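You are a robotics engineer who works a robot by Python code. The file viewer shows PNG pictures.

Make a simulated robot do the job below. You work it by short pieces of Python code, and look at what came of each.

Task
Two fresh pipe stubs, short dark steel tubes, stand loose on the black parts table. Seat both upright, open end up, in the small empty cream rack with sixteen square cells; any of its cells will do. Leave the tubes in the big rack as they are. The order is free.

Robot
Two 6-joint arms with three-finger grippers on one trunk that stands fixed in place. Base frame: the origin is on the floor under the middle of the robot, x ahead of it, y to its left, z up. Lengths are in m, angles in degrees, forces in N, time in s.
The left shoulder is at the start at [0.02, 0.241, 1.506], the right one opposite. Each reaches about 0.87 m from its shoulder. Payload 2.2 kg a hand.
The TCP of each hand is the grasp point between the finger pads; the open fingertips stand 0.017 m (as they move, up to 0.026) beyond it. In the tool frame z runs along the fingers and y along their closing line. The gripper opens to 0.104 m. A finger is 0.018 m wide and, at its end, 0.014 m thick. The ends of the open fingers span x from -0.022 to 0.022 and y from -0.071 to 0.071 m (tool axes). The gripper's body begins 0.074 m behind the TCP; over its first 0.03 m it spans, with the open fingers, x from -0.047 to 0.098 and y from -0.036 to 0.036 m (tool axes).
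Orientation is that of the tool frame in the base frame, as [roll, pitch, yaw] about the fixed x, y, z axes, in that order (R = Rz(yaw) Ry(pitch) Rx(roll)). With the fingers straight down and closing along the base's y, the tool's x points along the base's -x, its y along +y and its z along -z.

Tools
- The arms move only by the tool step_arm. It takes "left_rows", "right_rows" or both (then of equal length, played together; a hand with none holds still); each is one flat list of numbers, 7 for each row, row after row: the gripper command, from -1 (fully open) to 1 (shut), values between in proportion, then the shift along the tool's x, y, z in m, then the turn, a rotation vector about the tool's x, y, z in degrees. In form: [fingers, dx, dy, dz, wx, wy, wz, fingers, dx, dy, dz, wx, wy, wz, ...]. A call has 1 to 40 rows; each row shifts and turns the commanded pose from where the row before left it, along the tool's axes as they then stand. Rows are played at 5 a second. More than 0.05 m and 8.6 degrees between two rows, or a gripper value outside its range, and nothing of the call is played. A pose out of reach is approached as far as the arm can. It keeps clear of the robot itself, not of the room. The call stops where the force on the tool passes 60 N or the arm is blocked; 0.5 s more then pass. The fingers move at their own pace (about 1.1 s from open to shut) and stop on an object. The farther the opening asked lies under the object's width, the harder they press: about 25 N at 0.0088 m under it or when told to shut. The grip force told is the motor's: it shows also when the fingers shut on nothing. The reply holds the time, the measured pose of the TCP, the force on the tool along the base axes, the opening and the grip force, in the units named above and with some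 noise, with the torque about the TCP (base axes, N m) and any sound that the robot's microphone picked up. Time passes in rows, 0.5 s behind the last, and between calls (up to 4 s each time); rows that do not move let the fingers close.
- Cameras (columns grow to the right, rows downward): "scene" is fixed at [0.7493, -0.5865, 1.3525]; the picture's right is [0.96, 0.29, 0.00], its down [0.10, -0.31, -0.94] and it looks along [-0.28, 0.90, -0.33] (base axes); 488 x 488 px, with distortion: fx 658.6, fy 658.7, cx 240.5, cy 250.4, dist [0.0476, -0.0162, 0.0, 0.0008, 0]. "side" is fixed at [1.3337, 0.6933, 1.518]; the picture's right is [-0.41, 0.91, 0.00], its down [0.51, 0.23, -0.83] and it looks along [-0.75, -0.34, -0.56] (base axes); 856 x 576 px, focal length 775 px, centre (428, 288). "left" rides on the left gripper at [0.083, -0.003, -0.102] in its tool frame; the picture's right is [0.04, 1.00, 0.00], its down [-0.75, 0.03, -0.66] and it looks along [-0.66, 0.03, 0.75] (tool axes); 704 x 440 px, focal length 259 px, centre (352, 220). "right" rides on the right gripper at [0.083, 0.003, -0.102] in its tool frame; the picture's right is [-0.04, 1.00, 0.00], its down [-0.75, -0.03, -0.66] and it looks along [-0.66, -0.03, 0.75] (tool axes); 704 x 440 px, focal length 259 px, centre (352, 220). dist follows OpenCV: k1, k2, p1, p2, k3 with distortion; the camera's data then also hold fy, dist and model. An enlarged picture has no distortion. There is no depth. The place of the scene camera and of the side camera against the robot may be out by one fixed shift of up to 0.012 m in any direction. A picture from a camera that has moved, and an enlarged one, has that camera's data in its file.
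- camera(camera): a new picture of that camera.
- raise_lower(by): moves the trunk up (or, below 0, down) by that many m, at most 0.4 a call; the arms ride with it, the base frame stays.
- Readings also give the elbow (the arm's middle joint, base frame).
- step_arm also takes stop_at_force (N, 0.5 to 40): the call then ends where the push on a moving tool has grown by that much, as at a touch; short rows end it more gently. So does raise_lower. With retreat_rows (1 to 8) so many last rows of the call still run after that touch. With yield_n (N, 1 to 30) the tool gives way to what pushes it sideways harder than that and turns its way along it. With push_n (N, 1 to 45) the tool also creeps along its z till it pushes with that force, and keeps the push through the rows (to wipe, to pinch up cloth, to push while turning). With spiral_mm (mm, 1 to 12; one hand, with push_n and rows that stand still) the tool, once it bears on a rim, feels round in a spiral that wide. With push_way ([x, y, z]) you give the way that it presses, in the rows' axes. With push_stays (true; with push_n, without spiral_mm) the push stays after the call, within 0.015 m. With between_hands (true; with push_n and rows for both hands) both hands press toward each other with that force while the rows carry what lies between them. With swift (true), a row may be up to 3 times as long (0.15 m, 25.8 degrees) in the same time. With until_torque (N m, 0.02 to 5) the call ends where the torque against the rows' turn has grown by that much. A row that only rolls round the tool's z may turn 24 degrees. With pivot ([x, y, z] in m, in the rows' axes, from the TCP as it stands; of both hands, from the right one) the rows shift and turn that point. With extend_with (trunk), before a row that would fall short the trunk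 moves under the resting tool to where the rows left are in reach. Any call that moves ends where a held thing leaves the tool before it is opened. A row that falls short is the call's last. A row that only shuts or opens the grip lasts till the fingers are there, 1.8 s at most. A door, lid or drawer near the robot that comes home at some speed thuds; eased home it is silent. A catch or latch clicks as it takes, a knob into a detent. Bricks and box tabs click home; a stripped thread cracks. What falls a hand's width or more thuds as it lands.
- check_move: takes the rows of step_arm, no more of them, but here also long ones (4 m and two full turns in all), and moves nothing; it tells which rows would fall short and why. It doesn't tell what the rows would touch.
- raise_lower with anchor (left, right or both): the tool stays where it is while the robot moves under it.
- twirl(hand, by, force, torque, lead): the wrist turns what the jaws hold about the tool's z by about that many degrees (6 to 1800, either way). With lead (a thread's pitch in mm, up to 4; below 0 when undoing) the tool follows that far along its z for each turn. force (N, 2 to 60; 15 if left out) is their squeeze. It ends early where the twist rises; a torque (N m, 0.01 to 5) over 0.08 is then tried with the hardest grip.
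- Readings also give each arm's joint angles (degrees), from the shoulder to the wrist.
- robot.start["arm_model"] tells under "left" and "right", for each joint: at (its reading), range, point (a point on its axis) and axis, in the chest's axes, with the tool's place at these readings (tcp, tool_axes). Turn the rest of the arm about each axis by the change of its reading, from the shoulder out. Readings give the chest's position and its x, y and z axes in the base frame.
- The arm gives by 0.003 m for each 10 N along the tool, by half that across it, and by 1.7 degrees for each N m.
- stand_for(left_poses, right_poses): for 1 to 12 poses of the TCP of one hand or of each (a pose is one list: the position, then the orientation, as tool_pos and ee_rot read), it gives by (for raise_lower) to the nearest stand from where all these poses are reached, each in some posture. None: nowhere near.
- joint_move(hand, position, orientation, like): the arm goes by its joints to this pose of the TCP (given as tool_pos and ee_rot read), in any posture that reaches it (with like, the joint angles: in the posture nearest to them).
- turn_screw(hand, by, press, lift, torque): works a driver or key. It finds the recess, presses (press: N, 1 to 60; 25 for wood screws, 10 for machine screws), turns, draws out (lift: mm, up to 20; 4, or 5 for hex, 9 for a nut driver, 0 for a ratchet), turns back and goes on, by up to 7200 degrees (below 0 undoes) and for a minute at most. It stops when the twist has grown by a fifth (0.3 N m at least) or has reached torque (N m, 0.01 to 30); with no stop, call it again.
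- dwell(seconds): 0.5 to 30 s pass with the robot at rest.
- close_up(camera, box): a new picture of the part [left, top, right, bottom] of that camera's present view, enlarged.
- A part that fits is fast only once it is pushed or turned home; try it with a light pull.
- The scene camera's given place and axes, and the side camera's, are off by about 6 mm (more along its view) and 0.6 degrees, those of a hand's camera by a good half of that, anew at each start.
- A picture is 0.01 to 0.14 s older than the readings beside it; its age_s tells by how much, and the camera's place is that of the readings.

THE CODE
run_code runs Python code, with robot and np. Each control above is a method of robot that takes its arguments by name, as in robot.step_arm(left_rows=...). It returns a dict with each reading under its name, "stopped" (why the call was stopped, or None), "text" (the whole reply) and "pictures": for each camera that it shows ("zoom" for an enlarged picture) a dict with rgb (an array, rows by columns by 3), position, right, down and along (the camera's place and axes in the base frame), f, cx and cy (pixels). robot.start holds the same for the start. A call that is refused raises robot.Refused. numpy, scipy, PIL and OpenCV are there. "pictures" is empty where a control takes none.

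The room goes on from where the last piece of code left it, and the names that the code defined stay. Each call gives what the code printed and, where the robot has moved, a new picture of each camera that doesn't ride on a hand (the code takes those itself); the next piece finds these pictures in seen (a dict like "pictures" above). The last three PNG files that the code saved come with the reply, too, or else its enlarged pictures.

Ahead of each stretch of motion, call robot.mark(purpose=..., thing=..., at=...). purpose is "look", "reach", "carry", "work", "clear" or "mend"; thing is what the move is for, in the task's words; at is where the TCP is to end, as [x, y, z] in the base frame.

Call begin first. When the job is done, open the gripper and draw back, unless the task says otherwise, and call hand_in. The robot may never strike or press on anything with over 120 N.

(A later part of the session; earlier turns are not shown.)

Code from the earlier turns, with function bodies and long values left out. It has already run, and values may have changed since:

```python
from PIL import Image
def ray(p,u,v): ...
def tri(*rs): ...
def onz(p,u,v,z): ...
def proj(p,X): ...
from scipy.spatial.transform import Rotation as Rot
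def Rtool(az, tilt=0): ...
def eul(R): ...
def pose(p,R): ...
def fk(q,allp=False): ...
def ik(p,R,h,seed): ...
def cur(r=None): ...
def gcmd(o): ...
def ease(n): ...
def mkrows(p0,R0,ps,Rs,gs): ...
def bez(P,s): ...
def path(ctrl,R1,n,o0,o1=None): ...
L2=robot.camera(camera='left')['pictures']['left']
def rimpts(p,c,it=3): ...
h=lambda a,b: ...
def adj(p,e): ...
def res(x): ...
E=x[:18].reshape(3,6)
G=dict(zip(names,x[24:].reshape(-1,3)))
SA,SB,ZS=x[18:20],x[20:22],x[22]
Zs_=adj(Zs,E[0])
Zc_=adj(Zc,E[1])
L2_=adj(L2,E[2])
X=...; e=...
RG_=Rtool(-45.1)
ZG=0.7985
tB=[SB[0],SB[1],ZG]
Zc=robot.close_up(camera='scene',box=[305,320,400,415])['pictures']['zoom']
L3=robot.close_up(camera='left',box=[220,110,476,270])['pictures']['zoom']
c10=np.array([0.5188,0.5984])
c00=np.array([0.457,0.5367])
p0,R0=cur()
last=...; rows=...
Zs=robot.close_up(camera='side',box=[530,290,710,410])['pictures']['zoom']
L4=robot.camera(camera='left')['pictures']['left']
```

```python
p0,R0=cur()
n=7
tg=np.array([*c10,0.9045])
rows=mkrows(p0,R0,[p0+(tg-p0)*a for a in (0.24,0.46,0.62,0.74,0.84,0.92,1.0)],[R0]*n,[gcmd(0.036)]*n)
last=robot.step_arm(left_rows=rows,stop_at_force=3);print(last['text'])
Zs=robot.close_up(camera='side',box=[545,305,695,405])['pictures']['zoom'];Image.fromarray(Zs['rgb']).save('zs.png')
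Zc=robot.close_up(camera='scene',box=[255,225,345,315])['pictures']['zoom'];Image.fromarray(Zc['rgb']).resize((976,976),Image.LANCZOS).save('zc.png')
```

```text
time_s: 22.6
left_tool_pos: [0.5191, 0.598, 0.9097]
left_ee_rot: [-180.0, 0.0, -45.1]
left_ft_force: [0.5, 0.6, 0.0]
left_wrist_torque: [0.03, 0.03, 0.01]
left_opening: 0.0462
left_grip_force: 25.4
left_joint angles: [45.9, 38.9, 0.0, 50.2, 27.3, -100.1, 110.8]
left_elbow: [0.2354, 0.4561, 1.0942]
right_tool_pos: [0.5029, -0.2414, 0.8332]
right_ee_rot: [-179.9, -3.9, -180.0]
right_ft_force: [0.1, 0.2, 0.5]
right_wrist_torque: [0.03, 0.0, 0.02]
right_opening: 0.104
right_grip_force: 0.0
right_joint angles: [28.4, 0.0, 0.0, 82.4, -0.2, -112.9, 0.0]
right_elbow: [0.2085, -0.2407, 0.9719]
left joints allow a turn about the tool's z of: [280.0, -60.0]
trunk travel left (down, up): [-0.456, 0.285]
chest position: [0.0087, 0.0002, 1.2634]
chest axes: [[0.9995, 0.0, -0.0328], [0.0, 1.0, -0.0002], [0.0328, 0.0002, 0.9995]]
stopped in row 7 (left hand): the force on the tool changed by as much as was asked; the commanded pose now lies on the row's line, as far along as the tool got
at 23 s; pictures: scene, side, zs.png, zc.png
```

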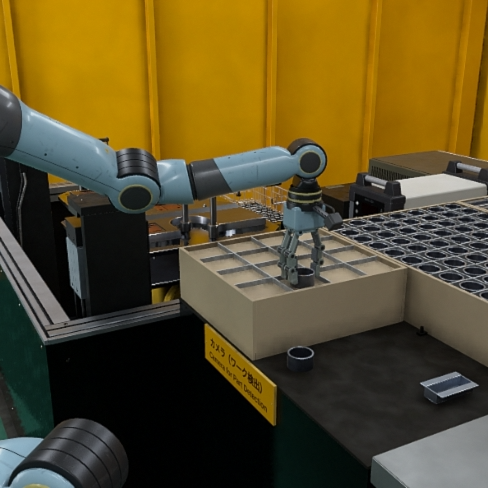

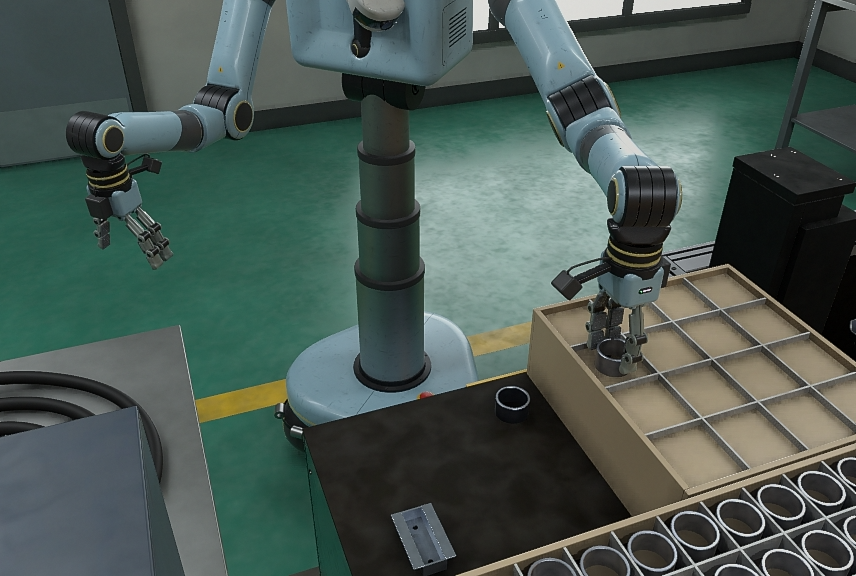

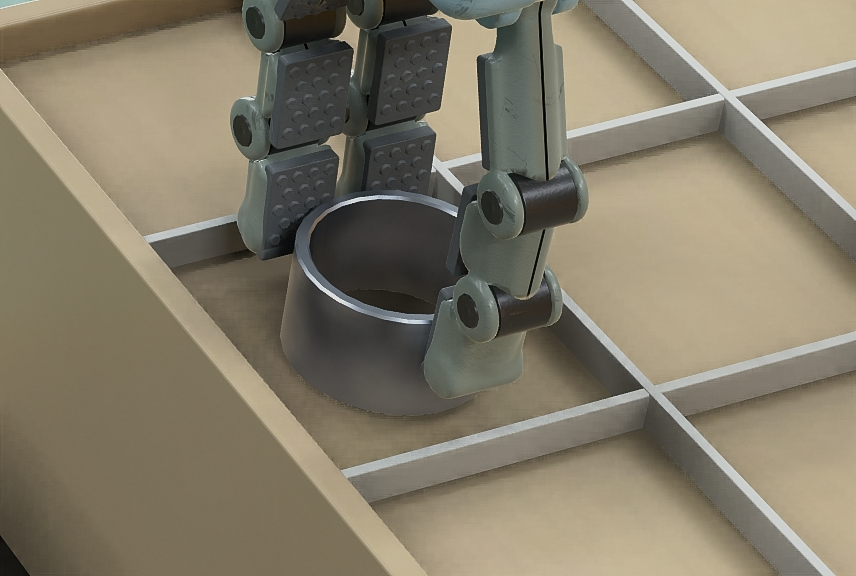

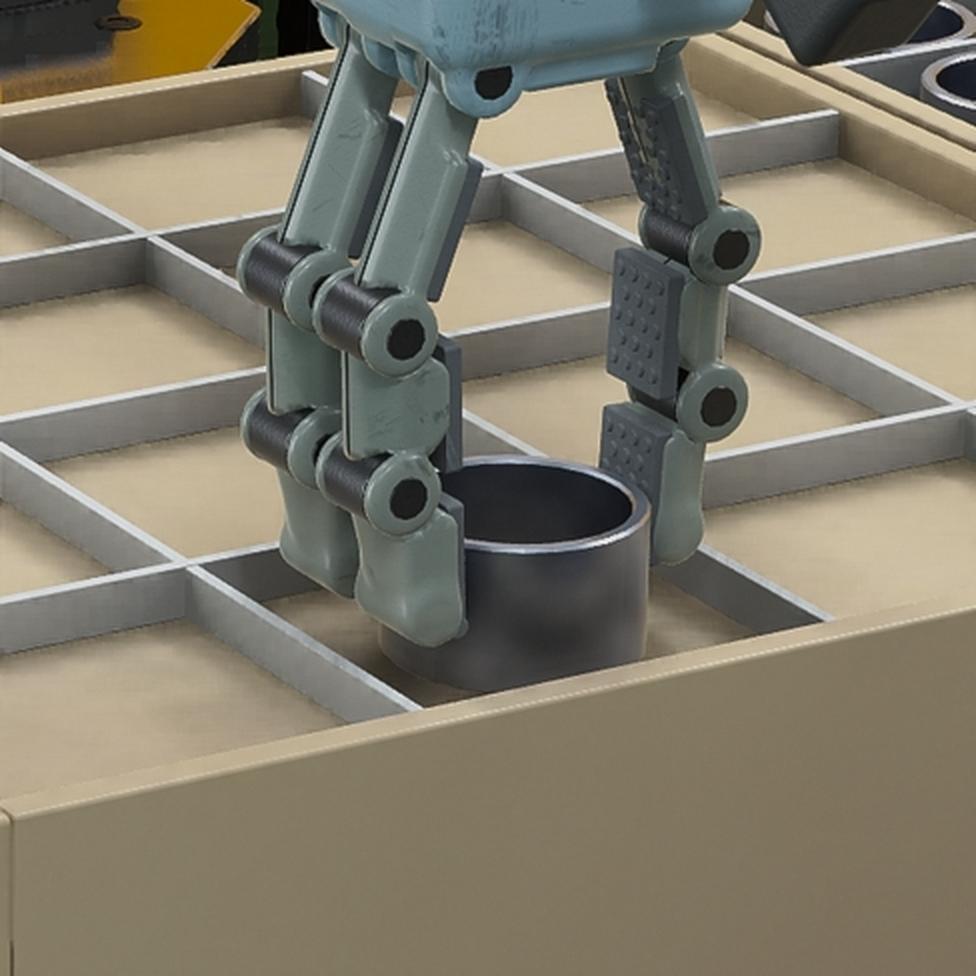

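```python
p0,R0=cur()
up=np.array([c10[0]+0.006,c10[1]-0.006,0.937])
robot.mark(purpose='clear',thing='pipe stub seated in the small rack',at=[float(a) for a in up])
rows,ps=path([[*c10,0.928],up],RG_,4,0.064,0.068)
rows=[gcmd(0.064),0,0,0,0,0,0]+rows
last=robot.step_arm(left_rows=rows);print(last['stopped'],last['left_tool_pos'],last['left_opening'],last['left_ft_force'])
tA=[SA[0],SA[1],ZG]
if last['stopped'] is None and last['left_opening']>0.06:
    rows,ps=path([[0.535,0.52,0.95],[SA[0],SA[1]-0.003,0.96],[SA[0],SA[1],0.93],[SA[0],SA[1],0.88],tA],RG_,18,0.068,0.076)
    uu=np.array([0.7094,0.7048,0]);vv=np.array([-0.7048,0.7094,0])
    print(np.column_stack([(ps-G['corner'])@uu,(ps-G['corner'])@vv,ps[:,2]]))
    v_=(ps-G['corner'])@vv
    ok=np.all((ps[:,2]>0.922)|(v_<-0.035))
    ck=robot.check_move(left_rows=rows)['text'];print(ck,ok)
    if ok and ck.startswith('every row'):
        robot.mark(purpose='reach',thing='second pipe stub (beside the small rack)',at=[float(a) for a in tA])
        last=robot.step_arm(left_rows=rows);print(last['text'])
Zs=robot.close_up(camera='side',box=[450,290,670,440])['pictures']['zoom'];Image.fromarray(Zs['rgb']).save('zs.png')
L5=robot.close_up(camera='left',box=[220,110,476,270])['pictures']['zoom'];Image.fromarray(L5['rgb']).save('l.png')
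```

```text
None [0.5254, 0.5926, 0.9368] 0.0679 [0.4, -0.2, 1.4]
[[ 0.1367  0.0376  0.9372]
 [ 0.1329  0.0327  0.9383]
 [ 0.1271  0.0248  0.9401]
 [ 0.1194  0.0145  0.9423]
 [ 0.1103  0.0021  0.9446]
 [ 0.1001 -0.0121  0.9463]
 [ 0.0891 -0.0278  0.946 ]
 [ 0.0784 -0.0433  0.9394]
 [ 0.0718 -0.0531  0.9227]
 [ 0.0695 -0.0567  0.9025]
 [ 0.0687 -0.0579  0.8824]
 [ 0.0685 -0.0583  0.8632]
 [ 0.0685 -0.0584  0.8456]
 [ 0.0685 -0.0584  0.83  ]
 [ 0.0685 -0.0584  0.817 ]
 [ 0.0685 -0.0584  0.8071]
 [ 0.0685 -0.0584  0.8007]
 [ 0.0685 -0.0584  0.7985]]
every row is in reach True
time_s: 28.3
left_tool_pos: [0.5443, 0.4745, 0.7973]
left_ee_rot: [179.8, 0.2, -45.2]
left_ft_force: [-1.2, -0.3, -0.2]
left_wrist_torque: [0.01, 0.03, 0.01]
left_opening: 0.0766
left_grip_force: 0.0
left_joint angles: [38.6, 24.5, 0.0, 51.9, 19.2, -91.4, 120.1]
left_elbow: [0.241, 0.3832, 1.0342]
right_tool_pos: [0.503, -0.2415, 0.8332]
right_ee_rot: [-179.9, -3.9, -180.0]
right_ft_force: [-0.2, -0.1, 0.0]
right_wrist_torque: [0.04, 0.0, 0.0]
right_opening: 0.104
right_grip_force: 0.2
right_joint angles: [28.4, 0.0, 0.0, 82.4, -0.2, -112.9, 0.0]
right_elbow: [0.2085, -0.2407, 0.9719]
left joints allow a turn about the tool's z of: [290.0, -50.0]
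trunk travel left (down, up): [-0.456, 0.285]
chest position: [0.0087, 0.0001, 1.2634]
chest axes: [[0.9995, 0.0, -0.0328], [0.0, 1.0, -0.0001], [0.0328, 0.0001, 0.9995]]
at 28 s; pictures: scene, side, zs.png, l.png
```

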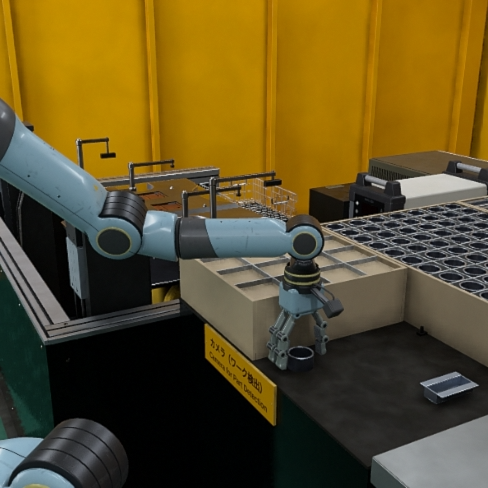

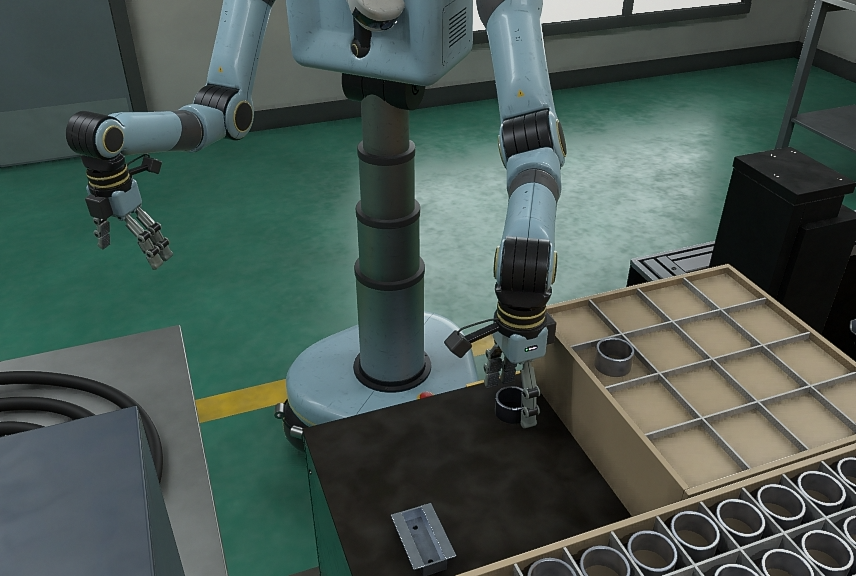

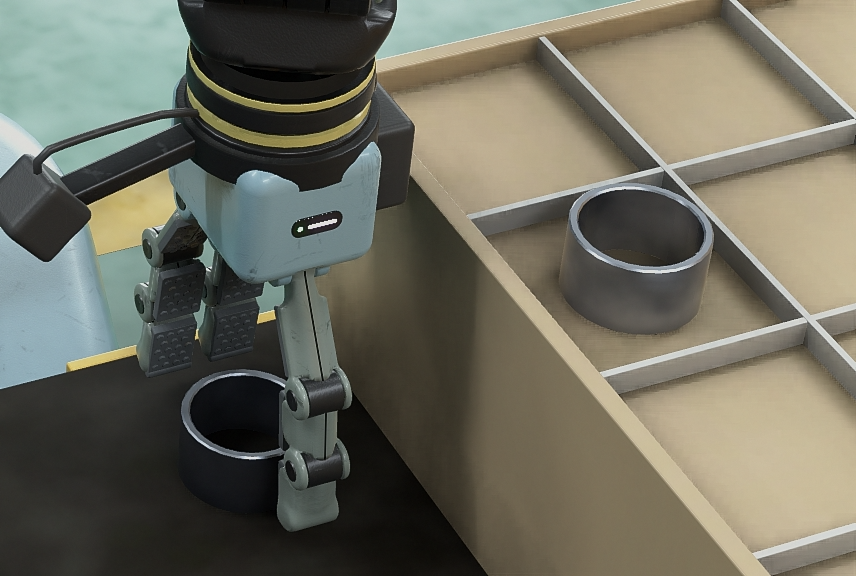

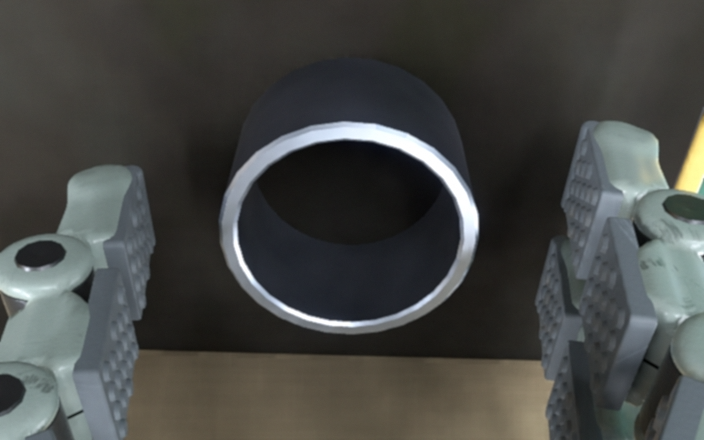

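```python
last=robot.step_arm(left_rows=[gcmd(0.036),0,0,0,0,0,0]);print(last['left_tool_pos'],last['left_opening'],last['left_grip_force'],last['left_ft_force'])
p0,R0=cur()
if 0.043<last['left_opening']<0.05 and last['left_grip_force']>15:
    a=p0[:2]
    rows,ps=path([[*a,0.89],[*a,0.95],[*a,0.965],[*c00,0.965],[*c00,0.945],[*c00,0.918]],RG_,17,0.036)
    v_=(ps-G['corner'])@vv
    print(np.column_stack([(ps-G['corner'])@uu,v_,ps[:,2]]))
    ok=np.all((ps[:,2]>0.932)|(v_<-0.038)|(v_>0.04))
    ck=robot.check_move(left_rows=rows)['text'];print(ck,ok)
    if ok and ck.startswith('every row'):
        robot.mark(purpose='carry',thing='second pipe stub to a cell of the small cream rack',at=[0.457,0.5367,0.908])
        last=robot.step_arm(left_rows=rows);print(last['text'])
Zs=robot.close_up(camera='side',box=[510,270,690,390])['pictures']['zoom'];Image.fromarray(Zs['rgb']).save('zs.png')
L6=robot.camera(camera='left')['pictures']['left'];Image.fromarray(L6['rgb']).resize((1408,880),Image.LANCZOS).save('l.png')
```

```text
[0.5447, 0.4763, 0.797] 0.0466 22.9 [0.6, 0.1, 0.1]
[[ 0.0698 -0.0567  0.7996]
 [ 0.0698 -0.0567  0.8068]
 [ 0.0698 -0.0567  0.8182]
 [ 0.0697 -0.0567  0.833 ]
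 [ 0.0697 -0.0566  0.8507]
 [ 0.0696 -0.0561  0.8705]
 [ 0.0693 -0.0545  0.8918]
 [ 0.0686 -0.0505  0.9138]
 [ 0.0668 -0.0409  0.9341]
 [ 0.0636 -0.0239  0.9479]
 [ 0.0598 -0.0036  0.9533]
 [ 0.0561  0.0158  0.9527]
 [ 0.053   0.0324  0.9476]
 [ 0.0509  0.0436  0.9384]
 [ 0.0502  0.0475  0.9278]
 [ 0.0501  0.0479  0.9206]
 [ 0.0501  0.0479  0.918 ]]
every row is in reach True
time_s: 33.0
left_tool_pos: [0.4562, 0.5347, 0.9182]
left_ee_rot: [180.0, -0.2, -45.1]
left_ft_force: [-0.7, 0.9, -0.7]
left_wrist_torque: [-0.02, -0.01, 0.0]
left_opening: 0.0466
left_grip_force: 22.8
left_joint angles: [24.7, 45.7, 0.0, 82.9, 44.0, -107.6, 129.6]
left_elbow: [0.1515, 0.4877, 1.0528]
right_tool_pos: [0.503, -0.2413, 0.8332]
right_ee_rot: [-179.9, -3.9, -180.0]
right_ft_force: [-0.8, -0.3, 0.2]
right_wrist_torque: [-0.01, -0.04, 0.0]
right_opening: 0.104
right_grip_force: 0.1
right_joint angles: [28.4, -0.1, 0.0, 82.4, -0.2, -112.9, 0.0]
right_elbow: [0.2085, -0.2407, 0.9719]
left joints allow a turn about the tool's z of: [300.0, -40.0]
trunk travel left (down, up): [-0.456, 0.285]
chest position: [0.0087, 0.0003, 1.2634]
chest axes: [[0.9995, 0.0, -0.0328], [0.0, 1.0, -0.0002], [0.0328, 0.0002, 0.9995]]
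at 33 s; pictures: scene, side, zs.png, l.png
```

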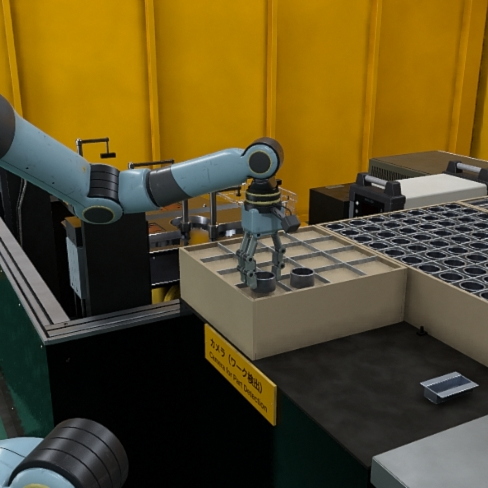

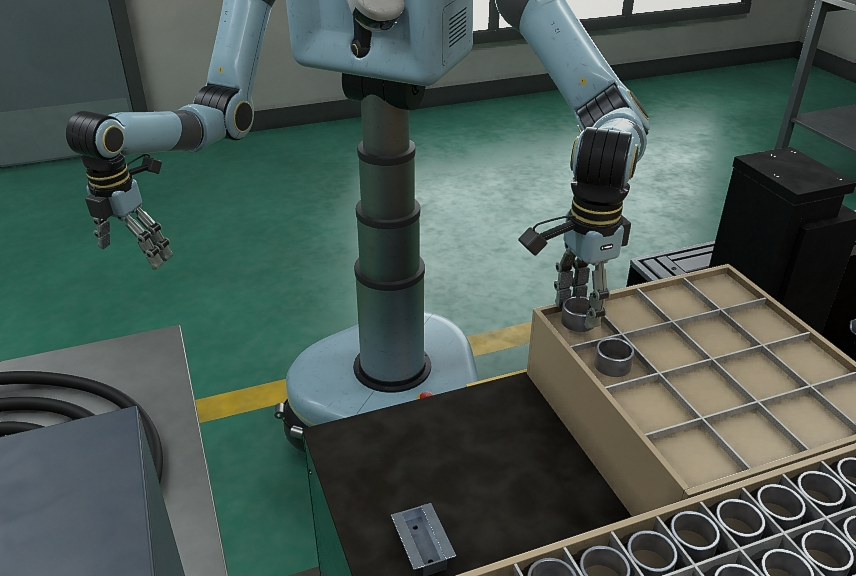

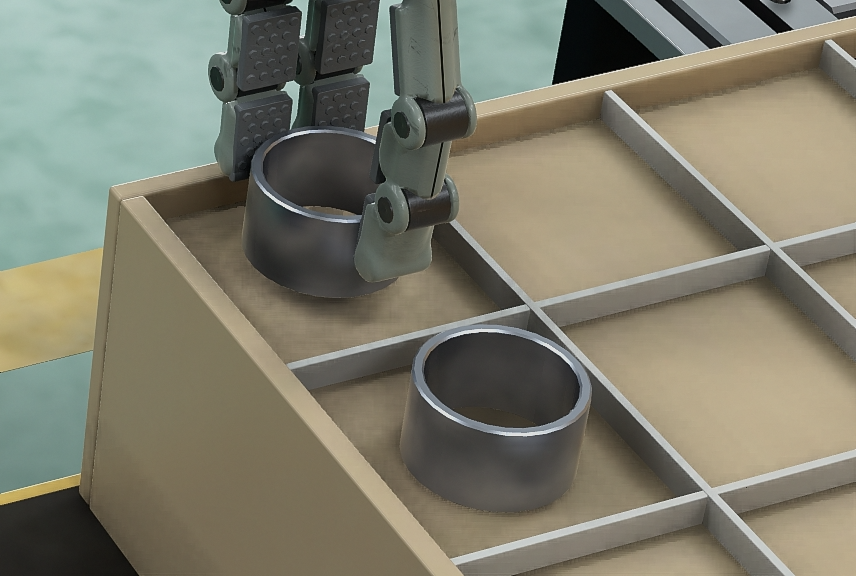

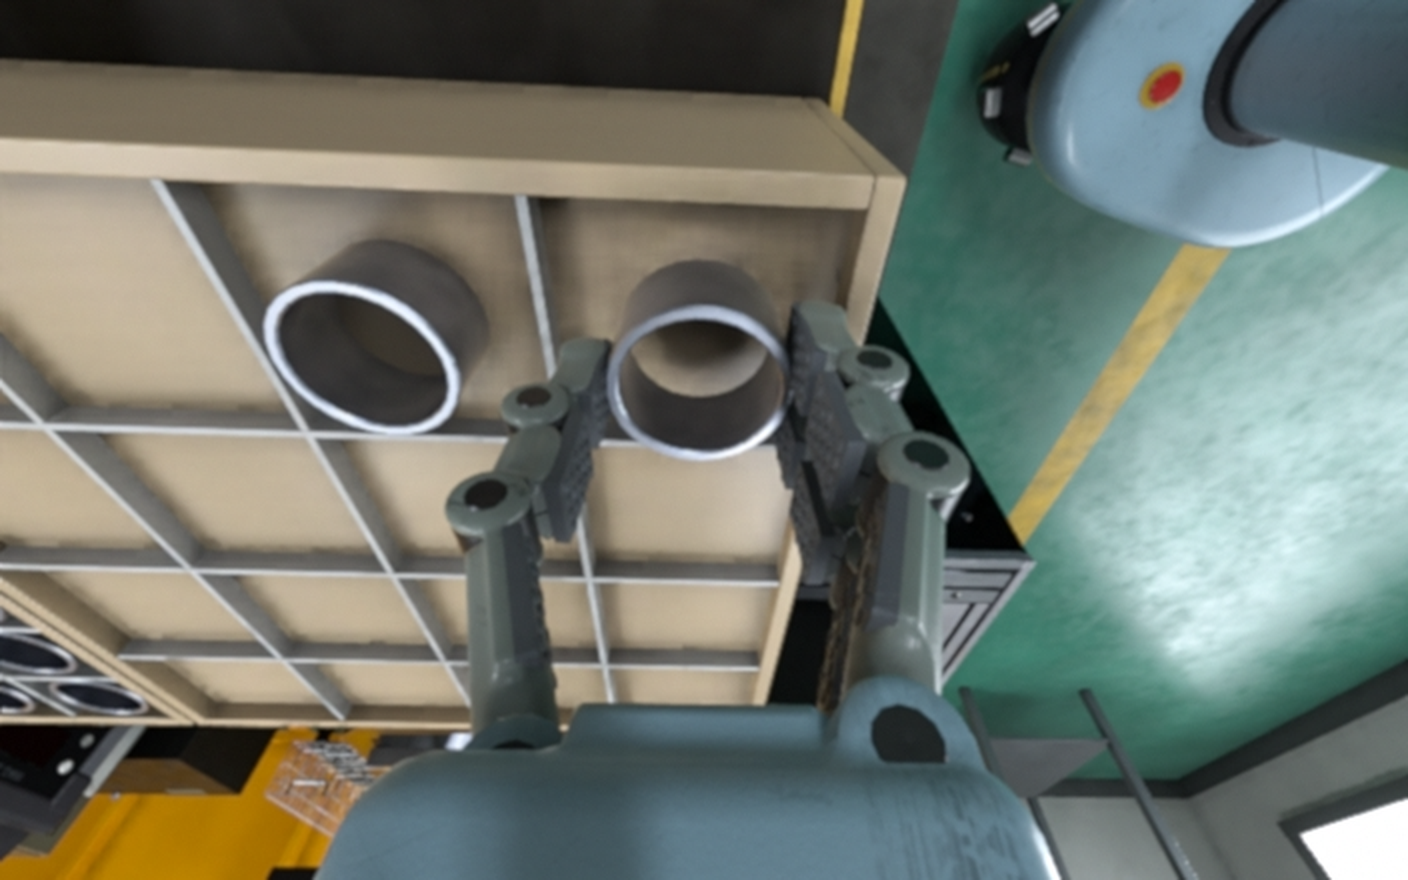

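```python
p0,R0=cur()
tg=np.array([*c00,0.903])
rows=mkrows(p0,R0,[p0+(tg-p0)*a for a in (0.24,0.46,0.62,0.74,0.84,0.92,1.0)],[R0]*7,[gcmd(0.036)]*7)
last=robot.step_arm(left_rows=rows,stop_at_force=3);print(last['stopped'],last['left_tool_pos'],last['left_ft_force'],last['left_opening'])
Zs=robot.close_up(camera='side',box=[510,270,690,390])['pictures']['zoom'];Image.fromarray(Zs['rgb']).save('zs.png')
Zc=robot.close_up(camera='scene',box=[228,230,323,325])['pictures']['zoom'];Image.fromarray(Zc['rgb']).resize((976,976),Image.LANCZOS).save('zc.png')
for end,tl in (([0.457,0.50,1.0],0),([0.457,0.51,1.02],10),([0.44,0.50,1.03],15)):
    Re=Rot.from_rotvec(np.radians(tl)*np.array([0.17,-0.985,0])).as_matrix()@RG_
    rows,ps=path([[*c00,0.98],end],Re,10,0.062,0.104)
    print(end,tl,Re[:,2],robot.check_move(left_rows=rows)['text'])
```

```text
stopped in row 5 (left hand): the force on the tool changed by as much as was asked; the commanded pose now lies on the row's line, as far along as the tool got [0.4577, 0.5379, 0.9091] [0.3, -0.5, -0.7] 0.0466
[0.457, 0.5, 1.0] 0 [ 0.  0. -1.] left hand would fall short: row 7, 8, 10 (row 7: joint 5 at its end (1 is at the shoulder); short by 0.009 m and 1.0 degrees; another posture of the arm reaches the last pose; with extend_with the robot looks for a place from which the rows are in reach)
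[0.457, 0.51, 1.02] 10 [ 0.171   0.0295 -0.9848] every row is in reach
[0.44, 0.5, 1.03] 15 [ 0.2549  0.044  -0.966 ] every row is in reach
at 35 s; pictures: scene, side, zs.png, zc.png
```

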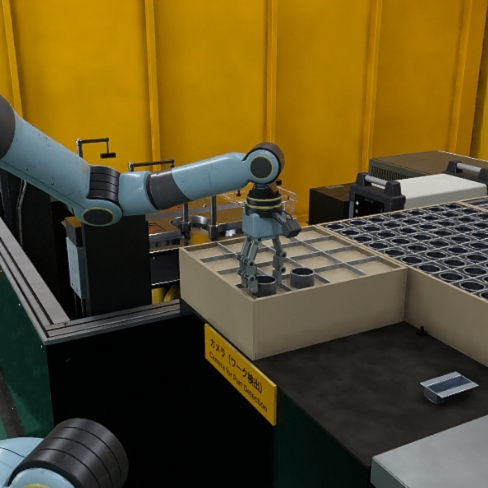

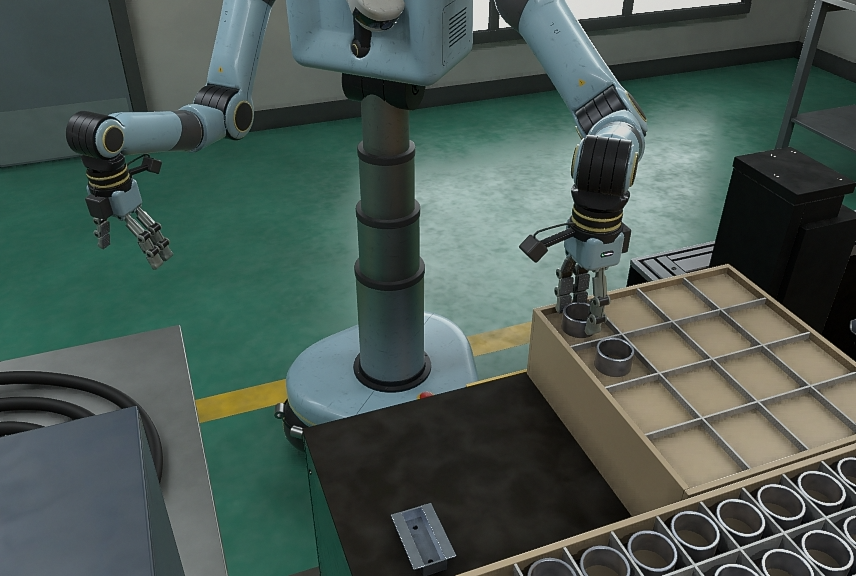

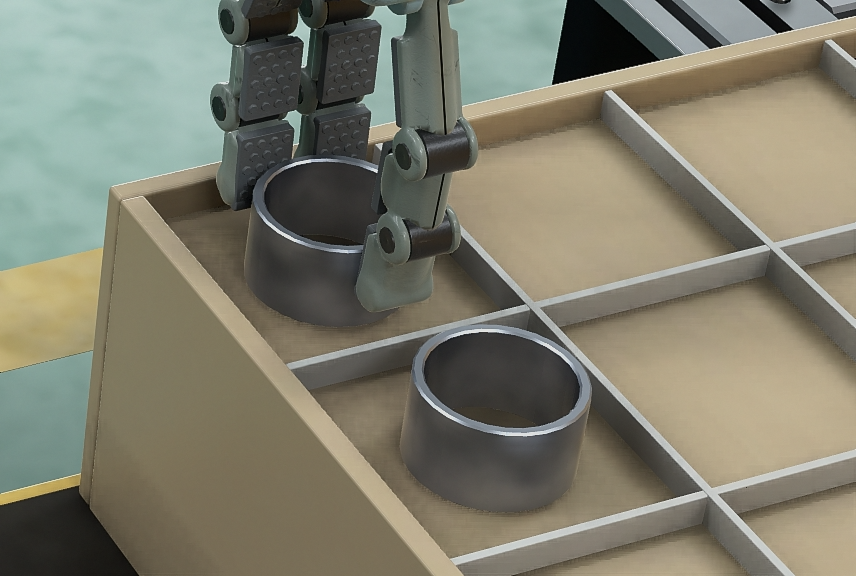

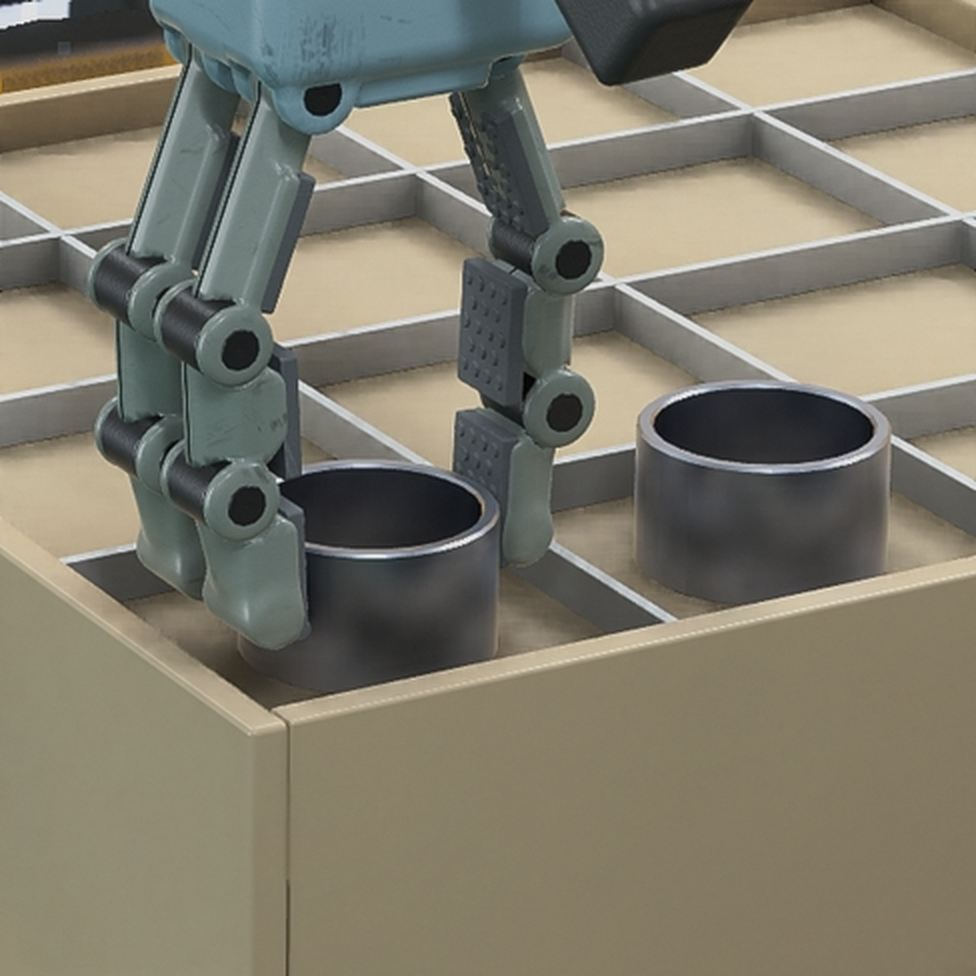

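```python
p0,R0=cur();end=np.array([0.44,0.50,1.04])
s_=ease(11);ps=bez([p0,[*p0[:2],0.985],end],s_)
k=np.clip((s_-0.18)/0.82,0,1)
Rs=[Rot.from_rotvec(np.radians(15*a)*np.array([0.17,-0.985,0])).as_matrix()@R0 for a in k]
rows=[gcmd(0.062),0,0,0,0,0,0]+mkrows(p0,R0,ps,Rs,[gcmd(0.062+0.042*a) for a in k])
ck=robot.check_move(left_rows=rows)['text'];print(ck)
if ck.startswith('every row'):
    robot.mark(purpose='clear',thing='second pipe stub seated in the small rack',at=[float(a) for a in end])
    last=robot.step_arm(left_rows=rows);print(last['text'])
Zs=robot.close_up(camera='side',box=[510,280,690,400])['pictures']['zoom'];Image.fromarray(Zs['rgb']).save('zs.png')
Zc=robot.close_up(camera='scene',box=[228,230,323,325])['pictures']['zoom'];Image.fromarray(Zc['rgb']).resize((976,976),Image.LANCZOS).save('zc.png')
L7=robot.camera(camera='left')['pictures']['left'];Image.fromarray(L7['rgb']).resize((1408,880),Image.LANCZOS).save('l.png')
```

```text
every row is in reach
time_s: 37.7
left_tool_pos: [0.4368, 0.498, 1.0384]
left_ee_rot: [-167.7, -8.6, -46.1]
left_ft_force: [0.6, -0.5, -0.4]
left_wrist_torque: [-0.06, 0.03, 0.01]
left_opening: 0.103
left_grip_force: 0.1
left_joint angles: [15.5, 67.6, 0.0, 109.2, 65.9, -96.8, 152.0]
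left_elbow: [0.0896, 0.5596, 1.1419]
right_tool_pos: [0.503, -0.2415, 0.8332]
right_ee_rot: [-179.9, -3.9, -180.0]
right_ft_force: [-0.2, 0.0, -0.2]
right_wrist_torque: [-0.05, 0.01, 0.0]
right_opening: 0.104
right_grip_force: 0.1
right_joint angles: [28.4, 0.0, 0.0, 82.4, -0.2, -112.9, 0.0]
right_elbow: [0.2085, -0.2407, 0.9719]
left joints allow a turn about the tool's z of: [320.0, -20.0]
trunk travel left (down, up): [-0.456, 0.285]
chest position: [0.0082, 0.0, 1.2647]
chest axes: [[0.9995, 0.0, -0.0328], [0.0, 1.0, -0.0001], [0.0328, 0.0001, 0.9995]]
at 38 s; pictures: scene, side, zs.png, zc.png, l.png
```

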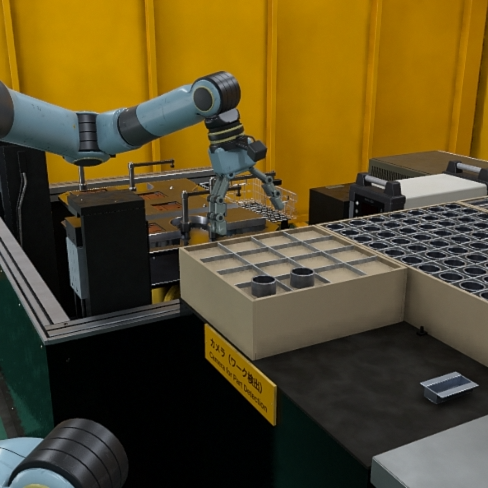

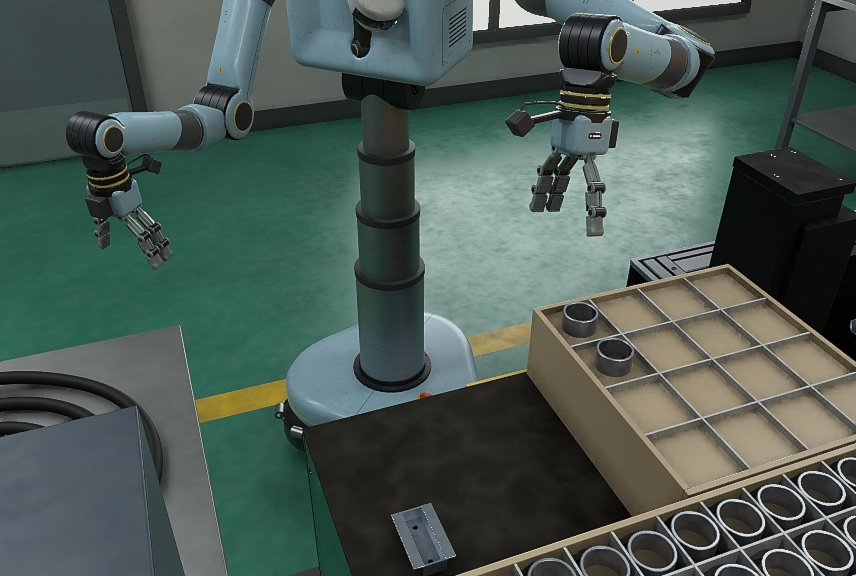

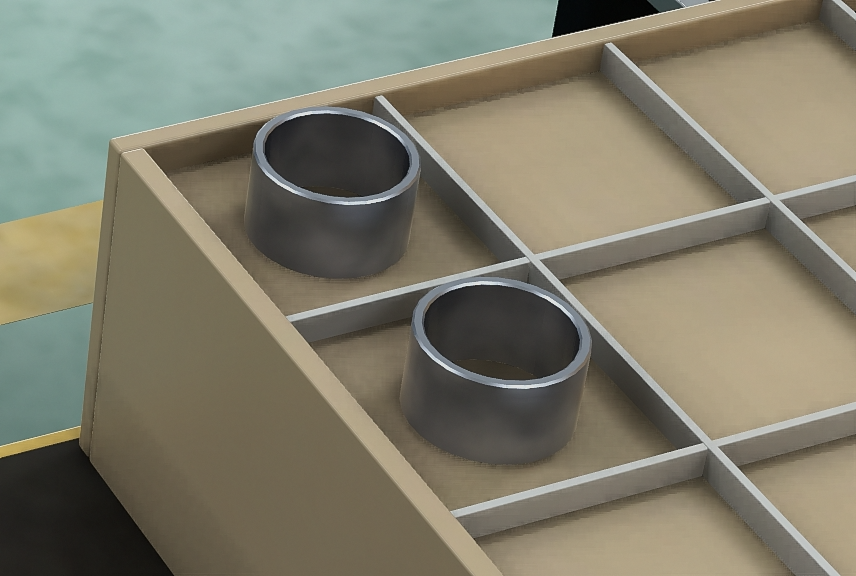

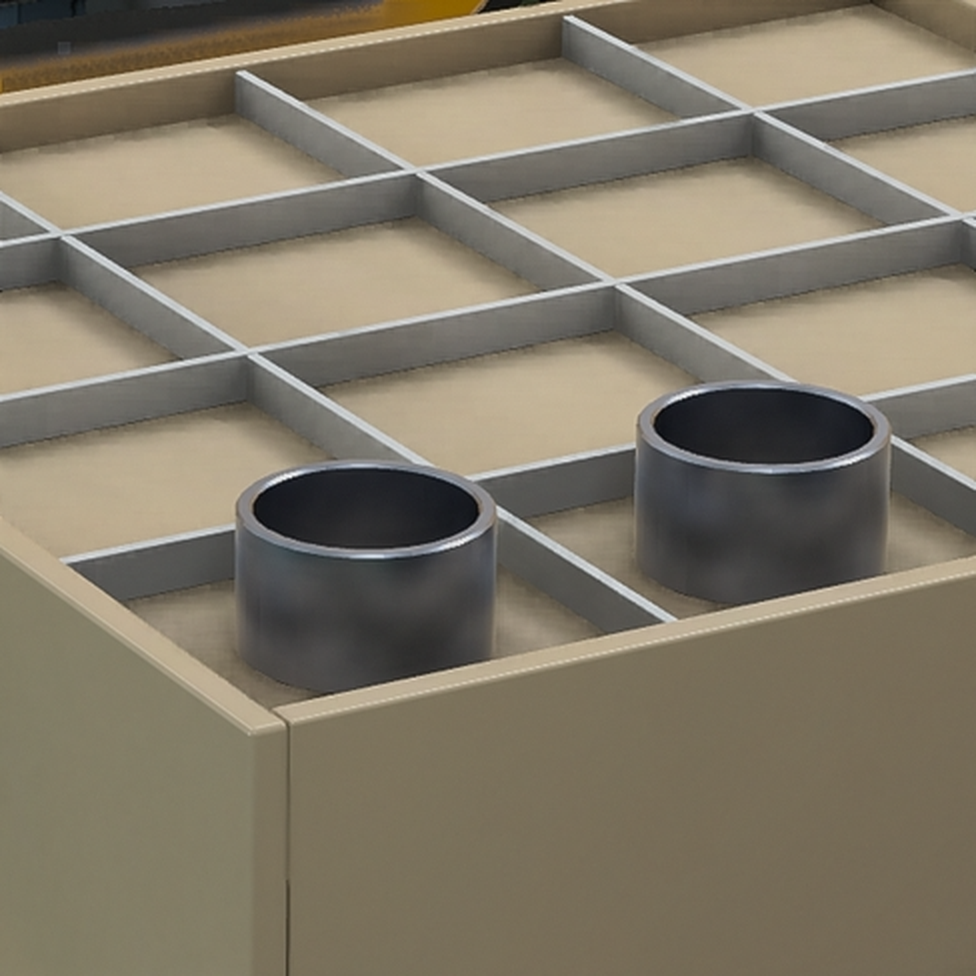

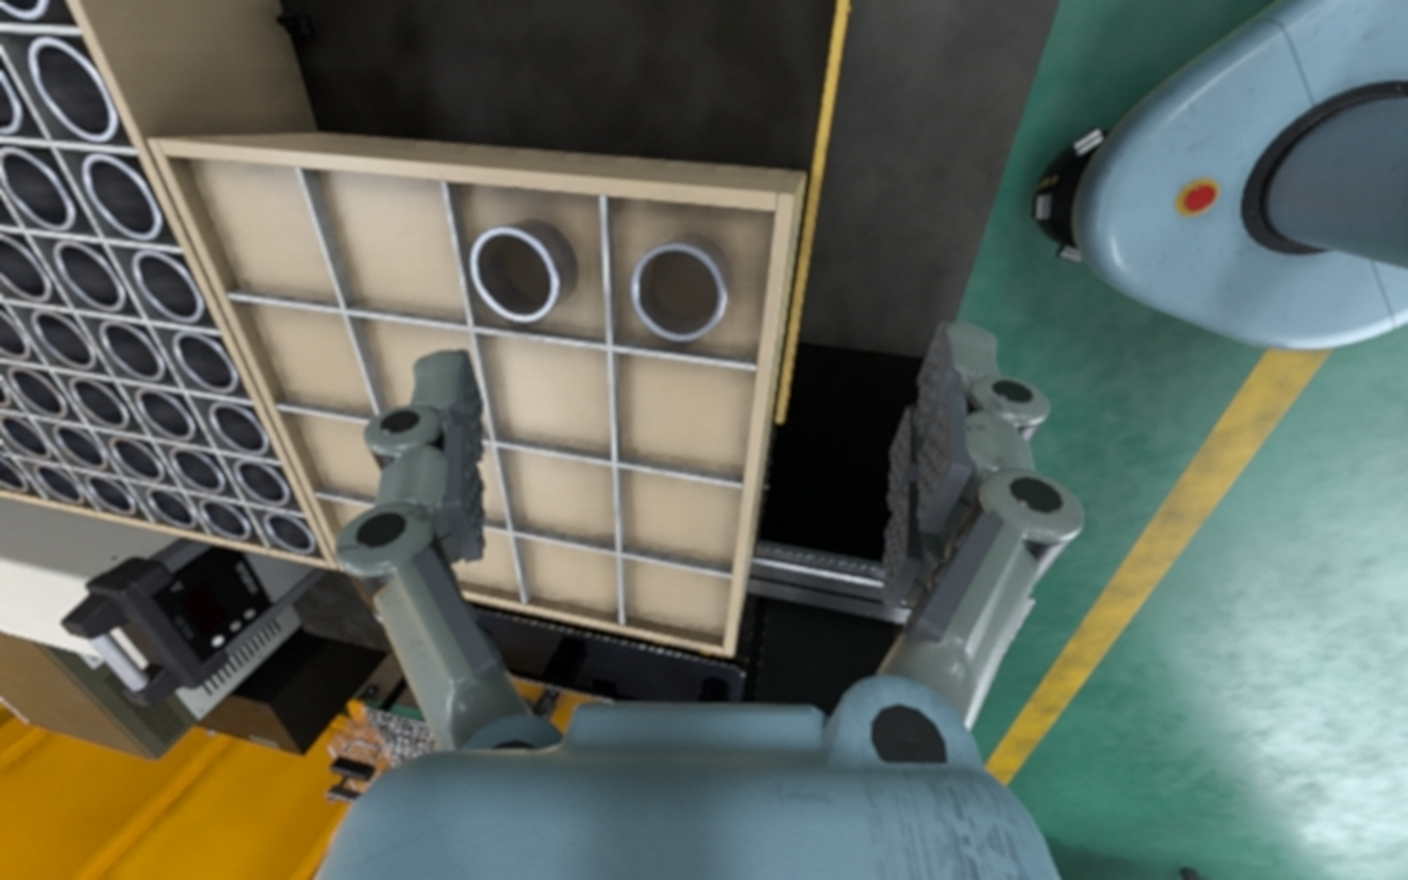

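Request:
hand_in()

```text
Handed in.
```

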